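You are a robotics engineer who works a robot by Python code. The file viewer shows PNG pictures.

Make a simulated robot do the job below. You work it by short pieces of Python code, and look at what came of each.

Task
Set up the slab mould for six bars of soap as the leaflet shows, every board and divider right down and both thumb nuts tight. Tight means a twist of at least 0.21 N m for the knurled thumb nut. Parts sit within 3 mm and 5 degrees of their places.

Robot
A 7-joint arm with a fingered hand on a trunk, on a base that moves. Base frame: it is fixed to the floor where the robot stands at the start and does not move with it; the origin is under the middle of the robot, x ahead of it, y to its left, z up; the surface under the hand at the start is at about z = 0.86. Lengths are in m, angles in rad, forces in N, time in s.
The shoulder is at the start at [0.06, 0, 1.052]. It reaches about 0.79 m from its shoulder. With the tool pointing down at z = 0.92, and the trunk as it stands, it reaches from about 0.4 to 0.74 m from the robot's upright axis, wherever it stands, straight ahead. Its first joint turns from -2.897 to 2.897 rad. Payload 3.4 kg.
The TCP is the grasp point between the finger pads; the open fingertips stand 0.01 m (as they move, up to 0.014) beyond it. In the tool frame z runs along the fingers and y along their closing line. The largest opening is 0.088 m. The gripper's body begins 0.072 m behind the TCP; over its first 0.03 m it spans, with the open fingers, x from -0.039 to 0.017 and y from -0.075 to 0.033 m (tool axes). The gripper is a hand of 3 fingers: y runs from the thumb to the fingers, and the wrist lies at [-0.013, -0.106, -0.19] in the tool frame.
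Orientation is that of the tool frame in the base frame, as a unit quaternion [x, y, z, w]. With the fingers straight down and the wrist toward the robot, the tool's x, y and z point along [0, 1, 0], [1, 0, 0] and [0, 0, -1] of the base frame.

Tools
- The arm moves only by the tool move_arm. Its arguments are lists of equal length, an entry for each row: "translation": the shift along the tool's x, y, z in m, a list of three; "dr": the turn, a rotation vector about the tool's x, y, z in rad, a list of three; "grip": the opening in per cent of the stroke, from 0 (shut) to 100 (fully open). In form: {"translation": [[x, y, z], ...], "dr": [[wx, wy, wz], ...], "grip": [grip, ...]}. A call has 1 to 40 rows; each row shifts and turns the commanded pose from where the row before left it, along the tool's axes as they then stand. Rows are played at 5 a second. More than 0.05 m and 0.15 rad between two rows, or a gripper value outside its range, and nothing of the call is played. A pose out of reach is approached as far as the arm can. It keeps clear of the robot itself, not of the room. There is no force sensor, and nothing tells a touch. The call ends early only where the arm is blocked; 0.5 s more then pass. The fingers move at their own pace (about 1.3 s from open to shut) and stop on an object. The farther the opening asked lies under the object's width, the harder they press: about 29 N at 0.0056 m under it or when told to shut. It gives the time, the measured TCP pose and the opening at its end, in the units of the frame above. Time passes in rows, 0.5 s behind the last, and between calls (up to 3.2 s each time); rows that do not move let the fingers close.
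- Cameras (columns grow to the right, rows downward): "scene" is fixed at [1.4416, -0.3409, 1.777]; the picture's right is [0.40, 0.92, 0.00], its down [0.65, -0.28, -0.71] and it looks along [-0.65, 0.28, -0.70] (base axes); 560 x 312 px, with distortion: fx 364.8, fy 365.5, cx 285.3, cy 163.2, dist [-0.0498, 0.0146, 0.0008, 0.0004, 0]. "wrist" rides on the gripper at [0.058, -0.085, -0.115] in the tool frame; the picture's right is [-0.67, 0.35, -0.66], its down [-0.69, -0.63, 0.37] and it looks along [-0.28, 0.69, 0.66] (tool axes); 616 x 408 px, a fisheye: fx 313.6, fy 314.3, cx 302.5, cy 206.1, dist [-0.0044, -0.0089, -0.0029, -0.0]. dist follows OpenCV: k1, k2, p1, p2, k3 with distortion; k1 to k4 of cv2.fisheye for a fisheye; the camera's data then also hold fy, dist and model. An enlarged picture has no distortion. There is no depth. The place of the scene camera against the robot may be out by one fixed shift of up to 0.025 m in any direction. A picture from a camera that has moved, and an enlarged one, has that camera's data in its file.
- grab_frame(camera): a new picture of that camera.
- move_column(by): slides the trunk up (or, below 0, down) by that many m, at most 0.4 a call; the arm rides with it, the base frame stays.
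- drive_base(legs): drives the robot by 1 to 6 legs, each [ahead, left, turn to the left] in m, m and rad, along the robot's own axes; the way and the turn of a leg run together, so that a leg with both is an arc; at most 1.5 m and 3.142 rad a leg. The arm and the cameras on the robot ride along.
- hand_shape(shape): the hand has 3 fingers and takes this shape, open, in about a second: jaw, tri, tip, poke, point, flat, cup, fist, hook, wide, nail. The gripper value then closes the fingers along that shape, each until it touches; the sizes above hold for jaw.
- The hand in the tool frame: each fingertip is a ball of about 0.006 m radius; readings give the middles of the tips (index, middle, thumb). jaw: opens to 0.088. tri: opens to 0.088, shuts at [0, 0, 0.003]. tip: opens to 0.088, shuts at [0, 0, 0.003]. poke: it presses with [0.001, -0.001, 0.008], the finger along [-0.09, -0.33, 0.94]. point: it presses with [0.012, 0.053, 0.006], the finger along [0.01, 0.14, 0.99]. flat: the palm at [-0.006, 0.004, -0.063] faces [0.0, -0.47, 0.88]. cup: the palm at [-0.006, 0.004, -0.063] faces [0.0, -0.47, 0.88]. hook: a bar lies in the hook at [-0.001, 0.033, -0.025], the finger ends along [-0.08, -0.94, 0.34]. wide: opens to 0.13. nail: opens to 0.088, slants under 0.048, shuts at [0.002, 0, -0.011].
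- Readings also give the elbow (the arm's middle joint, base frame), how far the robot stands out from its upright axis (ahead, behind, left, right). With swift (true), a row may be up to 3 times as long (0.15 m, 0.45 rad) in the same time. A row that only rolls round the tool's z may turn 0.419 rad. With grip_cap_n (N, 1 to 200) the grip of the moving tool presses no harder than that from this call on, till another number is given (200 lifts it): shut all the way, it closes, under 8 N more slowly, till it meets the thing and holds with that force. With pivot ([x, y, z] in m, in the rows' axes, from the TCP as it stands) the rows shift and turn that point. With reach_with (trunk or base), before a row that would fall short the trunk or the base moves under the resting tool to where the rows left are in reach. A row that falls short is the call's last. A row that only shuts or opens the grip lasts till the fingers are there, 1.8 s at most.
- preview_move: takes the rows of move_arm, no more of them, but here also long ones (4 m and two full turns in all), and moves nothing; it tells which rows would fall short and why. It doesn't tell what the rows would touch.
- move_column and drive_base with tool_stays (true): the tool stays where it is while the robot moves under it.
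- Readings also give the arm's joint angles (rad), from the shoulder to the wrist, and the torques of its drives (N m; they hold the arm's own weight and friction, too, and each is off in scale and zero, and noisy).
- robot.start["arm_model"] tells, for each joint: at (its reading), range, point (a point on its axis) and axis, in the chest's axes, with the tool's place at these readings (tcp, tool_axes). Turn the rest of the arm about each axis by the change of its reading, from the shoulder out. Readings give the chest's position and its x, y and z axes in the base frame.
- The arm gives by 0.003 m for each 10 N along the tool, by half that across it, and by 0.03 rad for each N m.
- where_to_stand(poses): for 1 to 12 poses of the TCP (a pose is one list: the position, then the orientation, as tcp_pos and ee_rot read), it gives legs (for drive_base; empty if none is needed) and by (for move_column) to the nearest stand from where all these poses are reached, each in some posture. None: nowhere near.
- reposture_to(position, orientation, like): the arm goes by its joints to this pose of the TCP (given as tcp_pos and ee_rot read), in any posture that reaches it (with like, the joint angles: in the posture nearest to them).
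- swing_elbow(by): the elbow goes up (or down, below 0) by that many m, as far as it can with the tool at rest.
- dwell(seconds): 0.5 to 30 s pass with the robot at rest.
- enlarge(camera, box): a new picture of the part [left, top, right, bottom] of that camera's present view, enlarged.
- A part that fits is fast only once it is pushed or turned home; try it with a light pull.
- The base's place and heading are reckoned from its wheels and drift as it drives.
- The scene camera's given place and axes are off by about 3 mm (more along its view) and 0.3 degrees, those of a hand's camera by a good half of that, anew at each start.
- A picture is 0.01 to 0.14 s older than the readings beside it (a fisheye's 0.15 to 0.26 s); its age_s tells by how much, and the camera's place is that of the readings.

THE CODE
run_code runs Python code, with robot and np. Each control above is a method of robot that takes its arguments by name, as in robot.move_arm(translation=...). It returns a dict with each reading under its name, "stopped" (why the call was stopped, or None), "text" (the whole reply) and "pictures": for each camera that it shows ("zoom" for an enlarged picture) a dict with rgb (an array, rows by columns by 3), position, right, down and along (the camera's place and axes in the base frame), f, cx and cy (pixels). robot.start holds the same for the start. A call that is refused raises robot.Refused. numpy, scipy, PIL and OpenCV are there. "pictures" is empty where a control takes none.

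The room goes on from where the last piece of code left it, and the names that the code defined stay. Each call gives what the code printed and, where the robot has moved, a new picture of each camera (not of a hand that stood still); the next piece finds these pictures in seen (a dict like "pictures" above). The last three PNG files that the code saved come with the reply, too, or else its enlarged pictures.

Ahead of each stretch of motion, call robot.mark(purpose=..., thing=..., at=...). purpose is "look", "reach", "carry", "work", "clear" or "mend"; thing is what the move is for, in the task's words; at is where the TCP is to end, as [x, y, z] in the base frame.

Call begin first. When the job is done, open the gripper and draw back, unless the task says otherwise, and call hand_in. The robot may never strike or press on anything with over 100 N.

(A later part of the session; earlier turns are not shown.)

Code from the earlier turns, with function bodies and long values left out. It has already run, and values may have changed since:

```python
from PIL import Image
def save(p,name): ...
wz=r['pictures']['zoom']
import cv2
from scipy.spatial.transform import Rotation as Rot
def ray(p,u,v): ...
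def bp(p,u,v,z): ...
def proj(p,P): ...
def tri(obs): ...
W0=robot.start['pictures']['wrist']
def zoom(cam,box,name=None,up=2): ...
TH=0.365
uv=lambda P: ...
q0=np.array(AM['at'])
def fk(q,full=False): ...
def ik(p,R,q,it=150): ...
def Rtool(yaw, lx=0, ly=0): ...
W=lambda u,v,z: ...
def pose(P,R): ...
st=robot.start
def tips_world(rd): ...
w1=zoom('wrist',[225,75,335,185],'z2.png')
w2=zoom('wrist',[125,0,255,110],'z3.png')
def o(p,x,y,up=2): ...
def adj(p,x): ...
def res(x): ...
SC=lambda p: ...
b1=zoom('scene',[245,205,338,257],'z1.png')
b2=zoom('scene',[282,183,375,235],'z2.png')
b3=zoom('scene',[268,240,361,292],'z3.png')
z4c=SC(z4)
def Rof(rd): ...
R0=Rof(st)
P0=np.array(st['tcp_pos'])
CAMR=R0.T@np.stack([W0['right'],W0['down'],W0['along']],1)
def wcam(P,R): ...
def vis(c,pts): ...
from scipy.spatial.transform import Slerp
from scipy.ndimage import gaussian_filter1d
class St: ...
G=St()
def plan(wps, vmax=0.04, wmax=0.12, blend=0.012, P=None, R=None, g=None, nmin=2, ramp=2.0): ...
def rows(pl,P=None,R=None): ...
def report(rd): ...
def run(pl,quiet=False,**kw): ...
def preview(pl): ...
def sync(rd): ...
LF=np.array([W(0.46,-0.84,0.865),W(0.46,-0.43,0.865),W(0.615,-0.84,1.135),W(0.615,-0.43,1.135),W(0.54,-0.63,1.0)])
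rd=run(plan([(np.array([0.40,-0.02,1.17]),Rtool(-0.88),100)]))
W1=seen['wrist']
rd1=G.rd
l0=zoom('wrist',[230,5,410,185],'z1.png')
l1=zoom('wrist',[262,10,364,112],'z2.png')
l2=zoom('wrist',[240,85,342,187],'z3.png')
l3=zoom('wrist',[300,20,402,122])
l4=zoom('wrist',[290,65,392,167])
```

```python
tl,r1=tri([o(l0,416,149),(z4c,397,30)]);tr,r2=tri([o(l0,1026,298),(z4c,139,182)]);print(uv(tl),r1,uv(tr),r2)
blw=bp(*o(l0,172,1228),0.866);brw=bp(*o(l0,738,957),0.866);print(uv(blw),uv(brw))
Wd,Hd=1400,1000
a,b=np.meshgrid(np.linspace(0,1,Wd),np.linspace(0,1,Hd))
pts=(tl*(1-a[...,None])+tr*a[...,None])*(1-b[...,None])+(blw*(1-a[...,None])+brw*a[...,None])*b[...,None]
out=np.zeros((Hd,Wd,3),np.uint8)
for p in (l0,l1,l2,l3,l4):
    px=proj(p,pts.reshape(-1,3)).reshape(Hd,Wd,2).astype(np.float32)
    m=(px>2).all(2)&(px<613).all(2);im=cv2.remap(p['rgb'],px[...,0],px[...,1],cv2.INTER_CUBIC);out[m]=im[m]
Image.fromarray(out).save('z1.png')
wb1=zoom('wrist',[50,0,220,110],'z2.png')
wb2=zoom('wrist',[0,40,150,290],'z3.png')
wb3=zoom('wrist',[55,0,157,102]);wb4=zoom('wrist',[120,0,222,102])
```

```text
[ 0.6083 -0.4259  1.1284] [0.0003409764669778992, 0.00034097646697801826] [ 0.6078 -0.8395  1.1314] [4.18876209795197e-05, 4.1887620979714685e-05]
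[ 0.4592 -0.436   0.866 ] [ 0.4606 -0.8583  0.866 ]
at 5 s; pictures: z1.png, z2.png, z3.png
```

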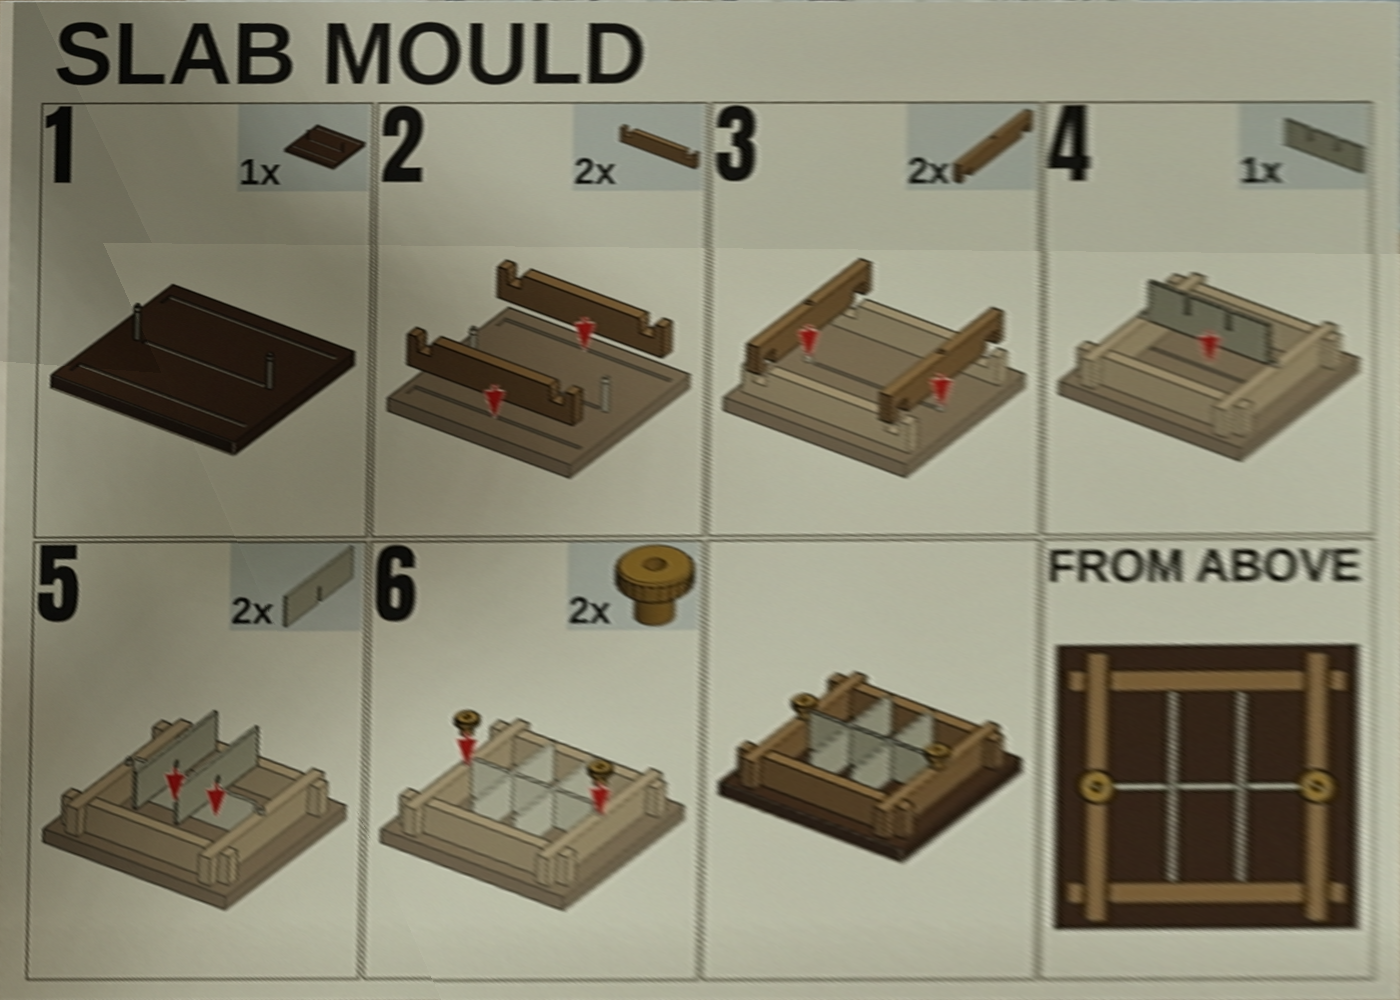

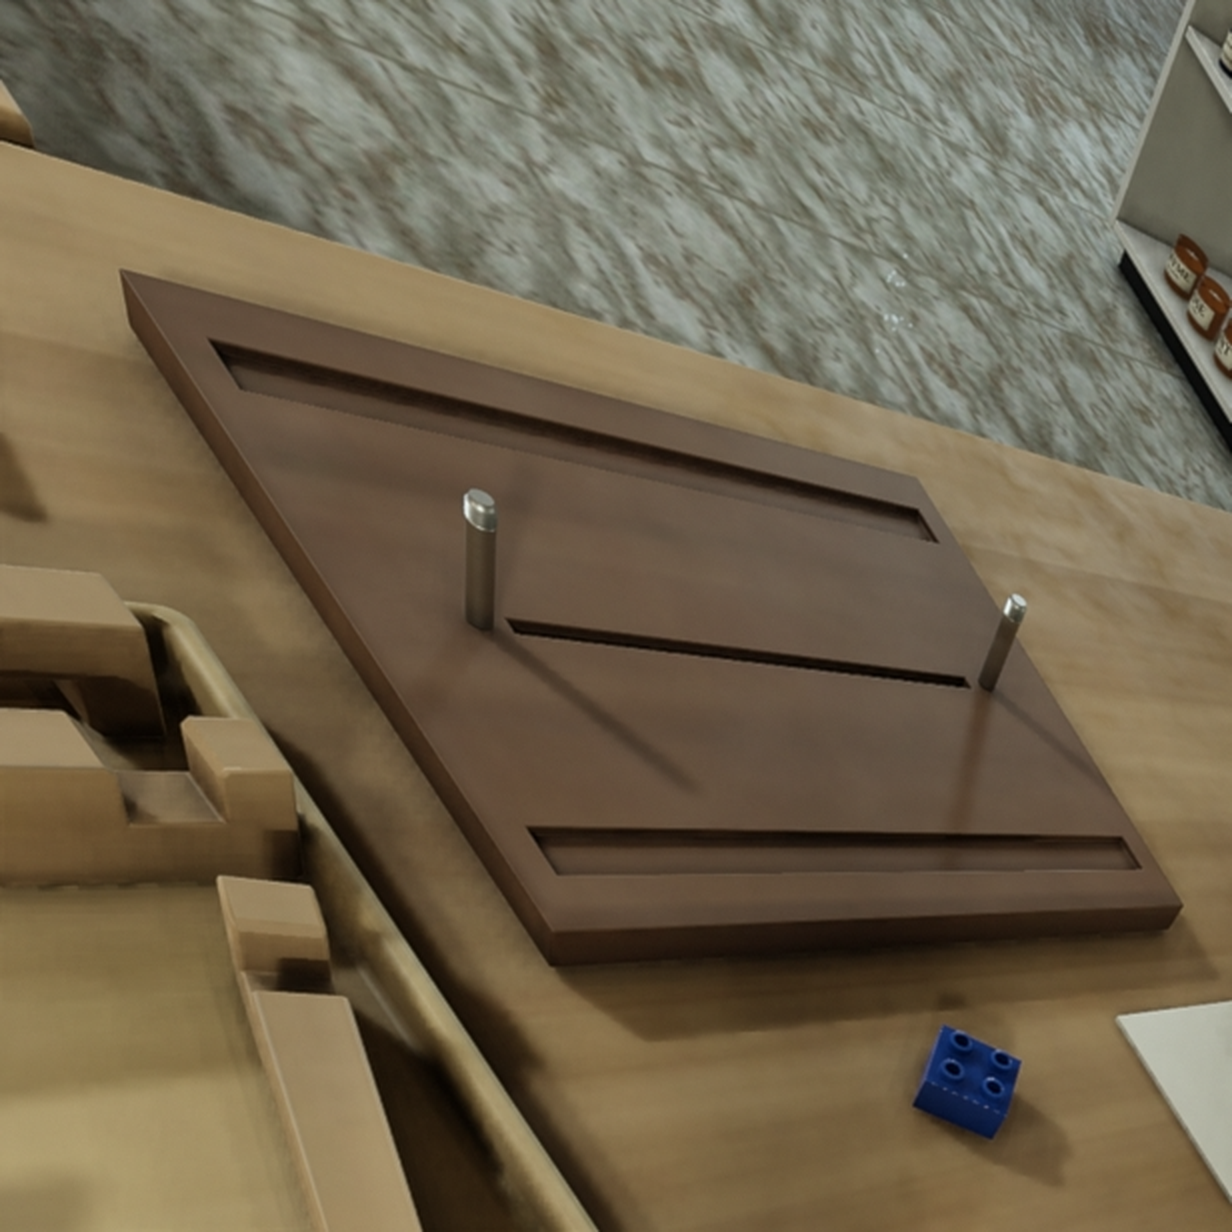

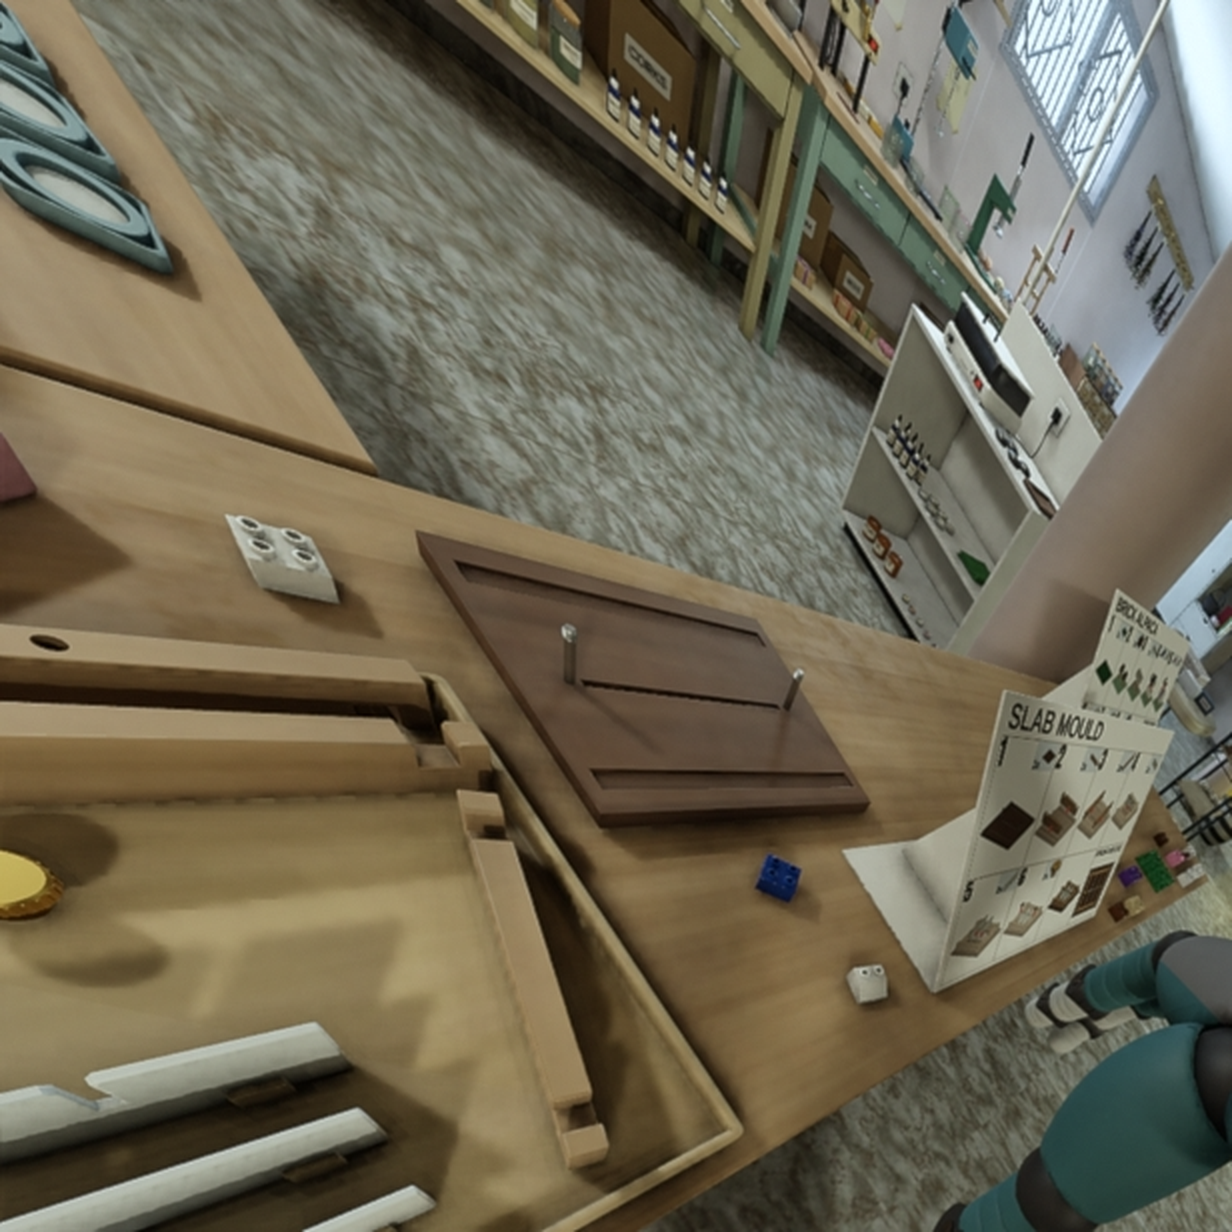

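```python
wf=zoom('wrist',[50,330,190,408],'z1.png')
for q in [(58,385),(100,376),(155,369),(175,380),(180,400)]:
    print(q,[bp(W1,*q,z) for z in (0.1,0.2,0.3)])
for nm,a,b in [('c1',o(wb1,120,269),o(b2,1039,550)),('c2',o(wb1,551,932),o(b2,319,17)),('c3',o(wb1,1182,905),o(b1,20,317)),('c4',o(wb1,917,477),o(b3,469,570)),('s2',o(wb1,480,497),o(b2,583,230)),('s1',o(wb1,1016,600),o(b1,470,426))]:
    X,rr=tri([a,(SC(b[0]),*b[1:])]);print(nm,uv(X),rr)
```

```text
(58, 385) [array([0.2349, 0.1962, 0.1   ]), array([0.2482, 0.1868, 0.2   ]), array([0.2614, 0.1773, 0.3   ])]
(100, 376) [array([0.2382, 0.0276, 0.1   ]), array([0.2511, 0.0323, 0.2   ]), array([0.2641, 0.037 , 0.3   ])]
(155, 369) [array([ 0.2148, -0.1857,  0.1   ]), array([ 0.2297, -0.1631,  0.2   ]), array([ 0.2447, -0.1404,  0.3   ])]
(175, 380) [array([ 0.1526, -0.2477,  0.1   ]), array([ 0.1728, -0.2198,  0.2   ]), array([ 0.193 , -0.1919,  0.3   ])]
(180, 400) [array([ 0.0714, -0.2383,  0.1   ]), array([ 0.0985, -0.2112,  0.2   ]), array([ 0.1255, -0.1841,  0.3   ])]
c1 [ 0.9384 -0.2212  0.8874] [0.00011160633940965266, 0.00011160633940953649]
c2 [ 0.6925 -0.2208  0.8877] [0.00036289317219709153, 0.0003628931721970881]
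c3 [ 0.6934 -0.4875  0.8884] [5.6171778296048216e-05, 5.6171778296084286e-05]
c4 [ 0.9388 -0.4873  0.8889] [0.0001455610104210278, 0.0001455610104210408]
s2 [ 0.8157 -0.2575  0.9352] [0.0002989339716065544, 0.0002989339716066008]
s1 [ 0.8159 -0.4507  0.9356] [0.0007847143968730995, 0.0007847143968730834]
at 5 s; pictures: z1.png
```

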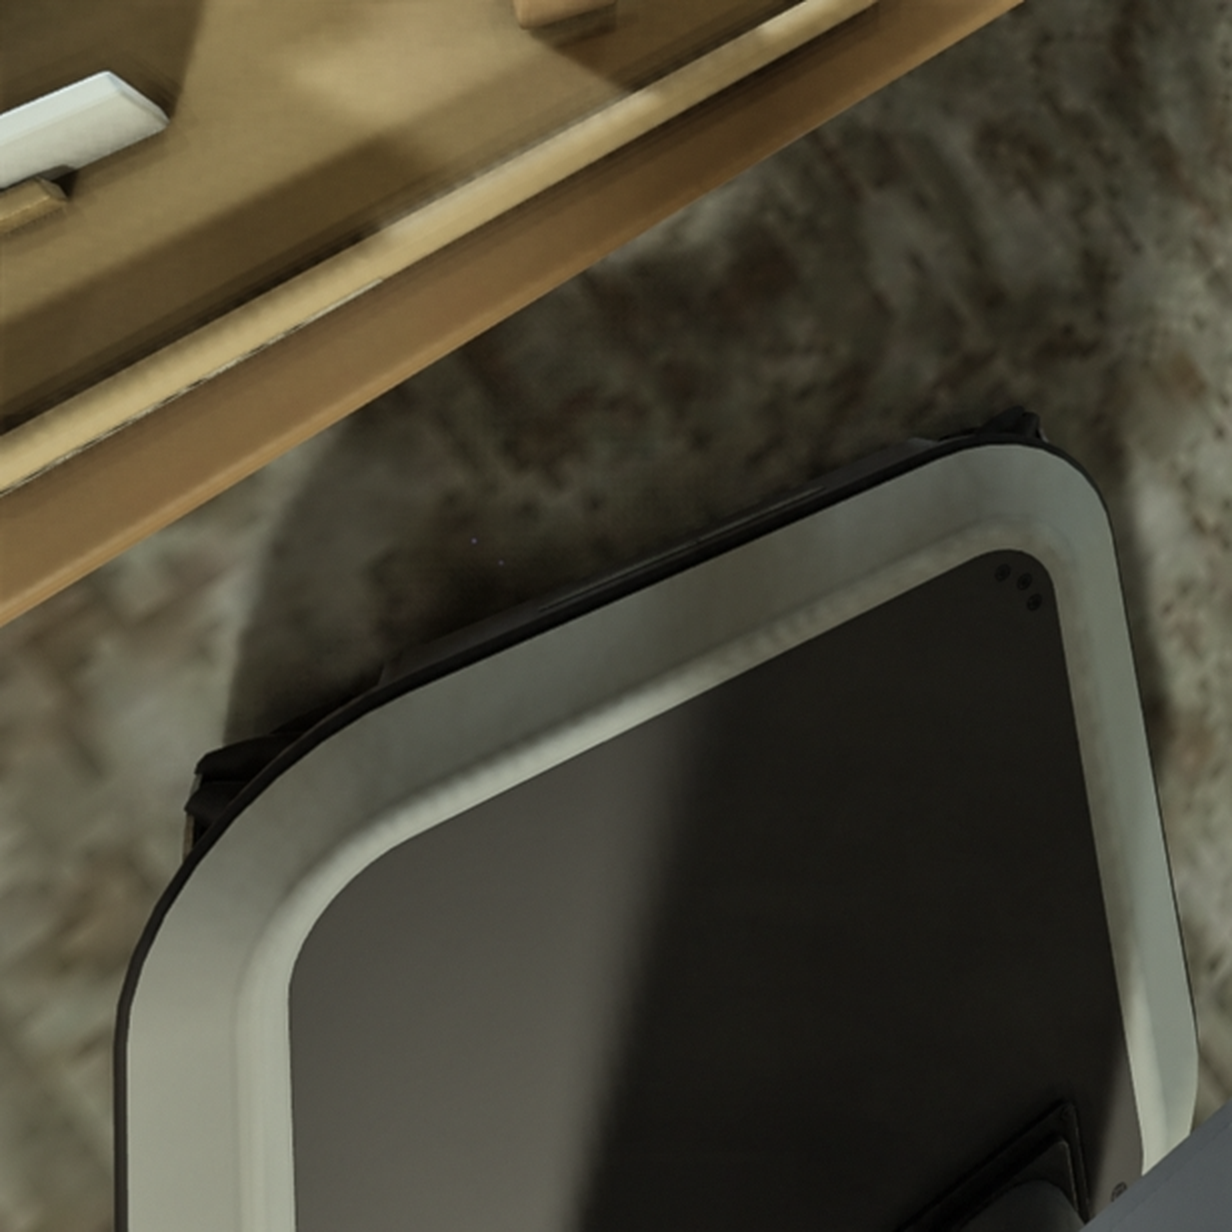

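```python
D=W(0.175,-0.27,0);th=TH
d=Rot.from_rotvec([0,0,-th/2]).apply(D)/(np.sin(th/2)/(th/2));print(d)
endtcp=D+Rot.from_rotvec([0,0,th]).apply(G.P)
robot.mark(purpose='reach',thing='first notched side board',at=[float(a) for a in endtcp])
rd=robot.drive_base(legs=[[float(d[0]),float(d[1]),th]]);print(rd['text']);sync(rd)
print(uv(np.array(rd['chest position'])),uv(G.P))
```

```text
[ 0.2223 -0.2351  0.    ]
time: 7.1
tcp_pos: [0.6435, -0.0526, 1.1718]
ee_rot: [0.855, 0.518, -0.001, -0.002]
finger_gap: 0.0878
shape: jaw
fingertips: [[0.0052, 0.0487, 0.0015], [-0.0086, 0.0502, 0.0031], [0.0007, -0.0503, 0.0004]]
joint angles: [-0.721, -0.323, -0.424, 1.981, -0.757, 1.265, 1.346]
joint torques: [-0.03, -2.28, 0.88, -4.77, -0.47, -0.16, 0.01]
elbow: [0.309, -0.2205, 1.3648]
trunk travel left (down, up): [-0.58, 0.01]
robot x, y, heading: [0.2658, -0.1927, 0.398]
stands out: [0.447, 0.258, 0.269, 0.264]
chest position: [0.2642, -0.1885, 1.1068]
chest axes: [[0.9219, 0.3875, 0.0005], [-0.3875, 0.9219, -0.0003], [-0.0005, 0.0001, 1.0]]
[ 0.1795 -0.2704  1.1068] [ 0.5823 -0.2788  1.1718]
at 7 s; pictures: scene, wrist
```

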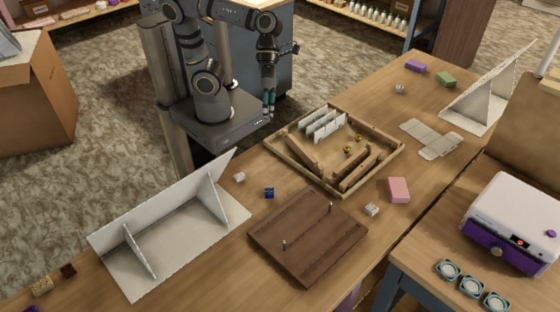

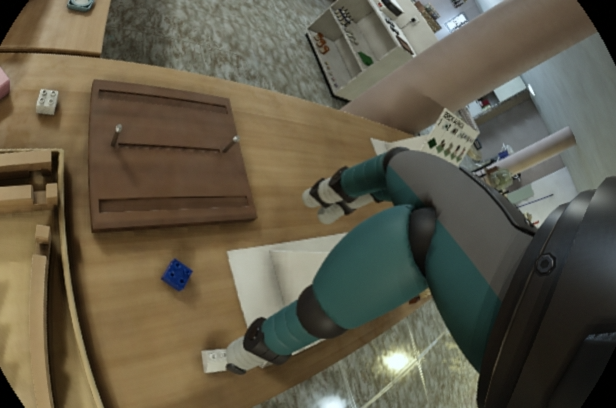

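```python
def wz_(box,name=None,up=2):
    p=zoom('wrist',box,name,up);p['view']=G.view;return p
VIEWS={}
def newview(name):
    G.view=name;VIEWS[name]=dict(rd=G.rd,W=seen['wrist'] if 'seen' in globals() else None)
VIEWS['v0']=dict(rd=st,W=W0);VIEWS['v1']=dict(rd=rd1,W=W1)
for p in (wz,w1,w2): p['view']='v0'
for p in (l0,l1,l2,wb1,wb2,wb3,wb4): p['view']='v1'
newview('v2')
v2a=wz_([80,70,182,172],'z1.png');v2b=wz_([165,75,267,177],'z2.png');v2c=wz_([80,140,182,242],'z3.png');v2d=wz_([165,135,267,237])
v2e=wz_([0,140,102,242]);v2f=wz_([0,215,140,408])
```

```text
at 7 s; pictures: z1.png, z2.png, z3.png
```

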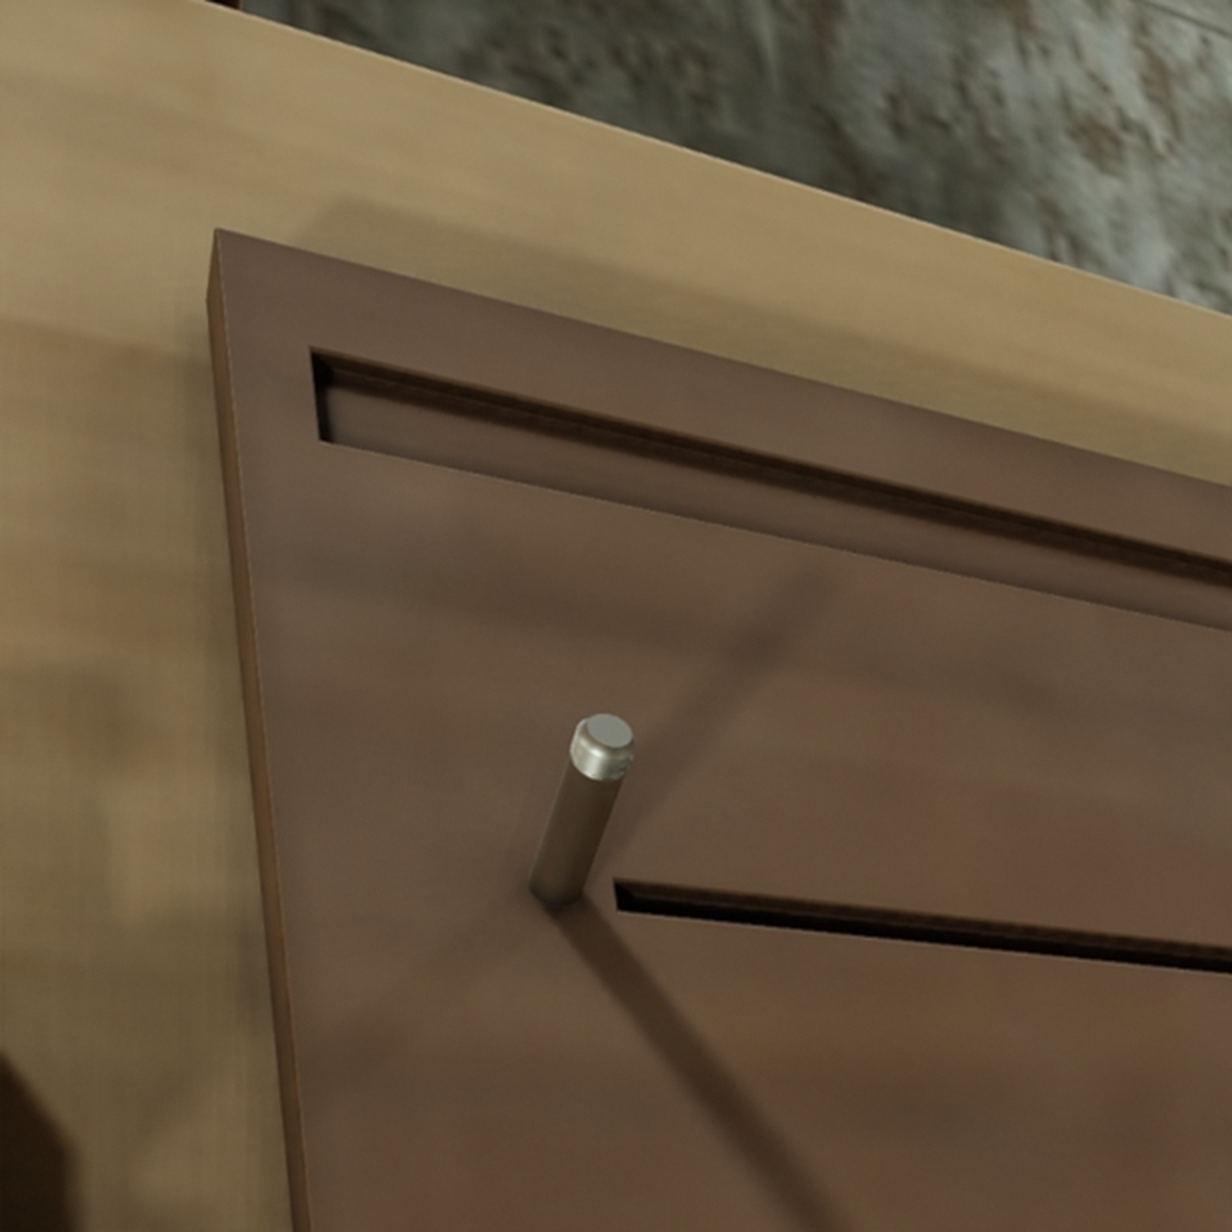

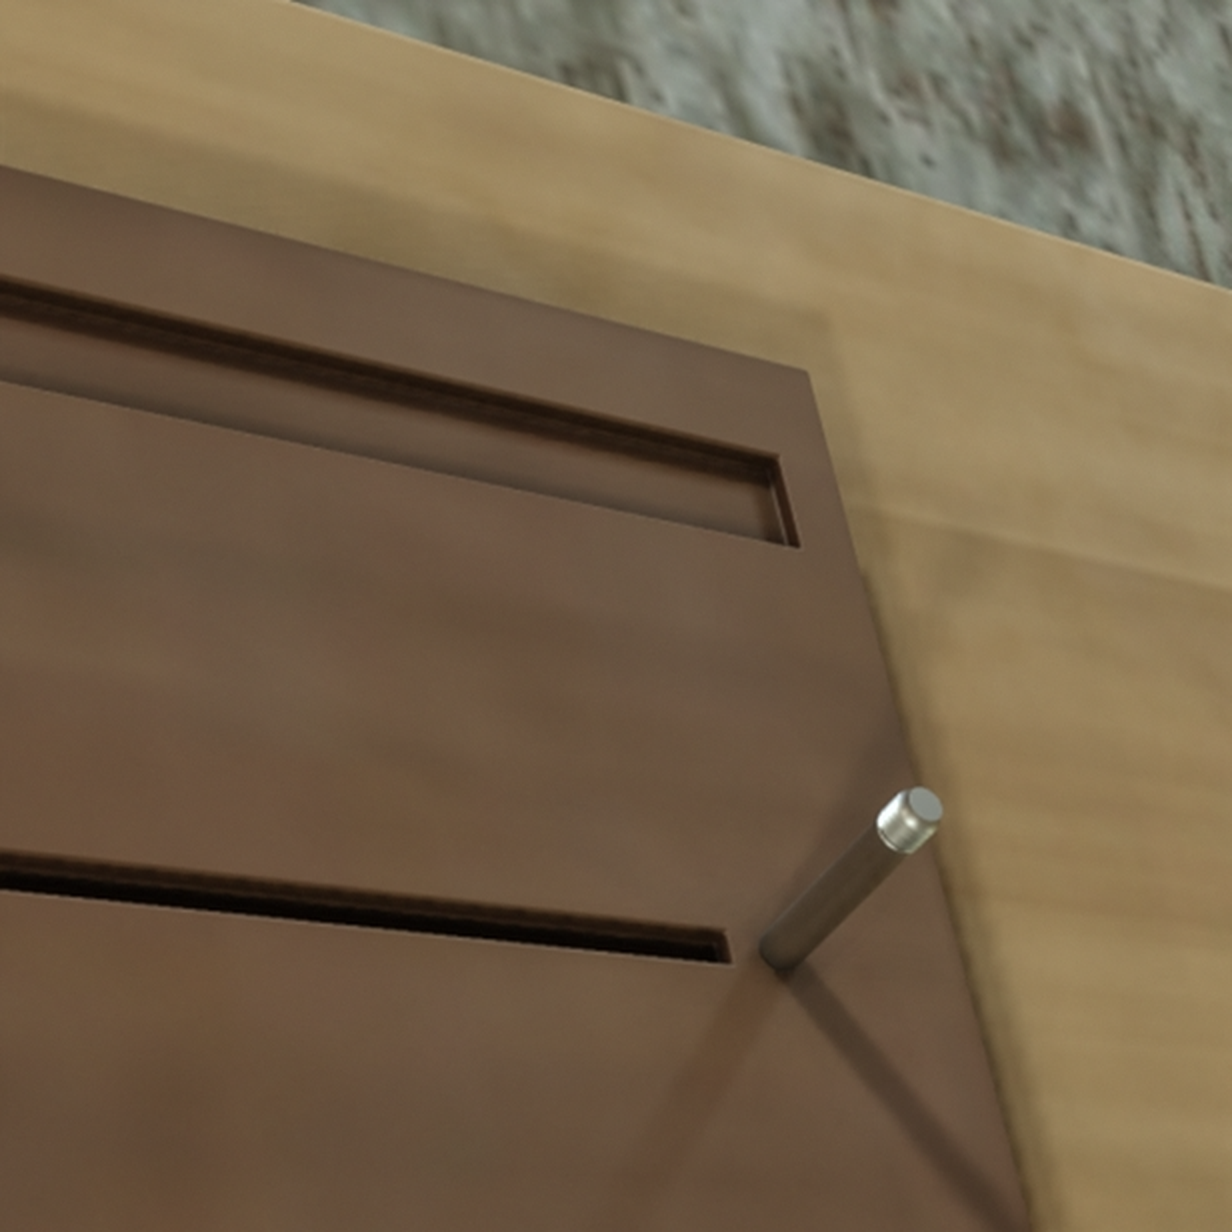

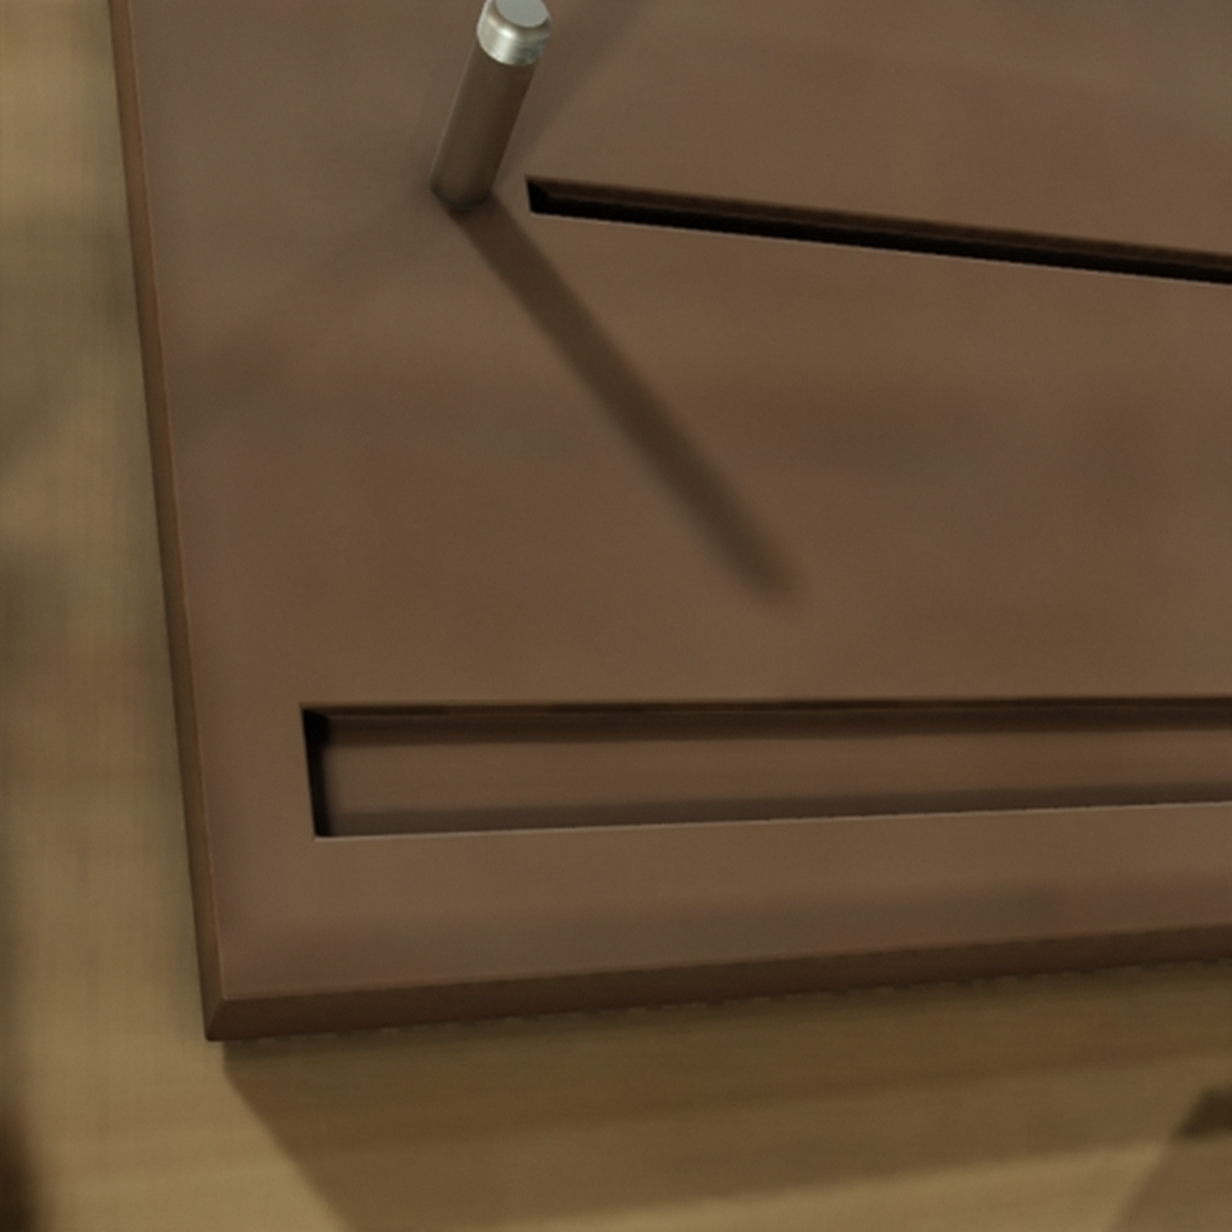

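```python
def sv(p,name,up=2):
    im=Image.fromarray(p['rgb']); im.resize((im.width*up,im.height*up),Image.LANCZOS).save(name)
sv(v2d,'z1.png');sv(v2e,'z2.png');sv(v2f,'z3.png')
for p in (VIEWS['v0'],VIEWS['v1'],VIEWS['v2']):
    R=Rof(p['rd']);print(R.T@(p['W']['position']-p['rd']['tcp_pos']),Rot.from_matrix((R@CAMR).T@np.stack([p['W'][k] for k in ('right','down','along')],1)).as_rotvec())
```

```text
[ 0.0591 -0.0835 -0.1154] [ 0. -0.  0.]
[ 0.0585 -0.0857 -0.1163] [0.0016 0.0037 0.0006]
[ 0.0599 -0.0854 -0.1159] [ 0.0015 -0.0013  0.0011]
at 7 s; pictures: z1.png, z2.png, z3.png
```

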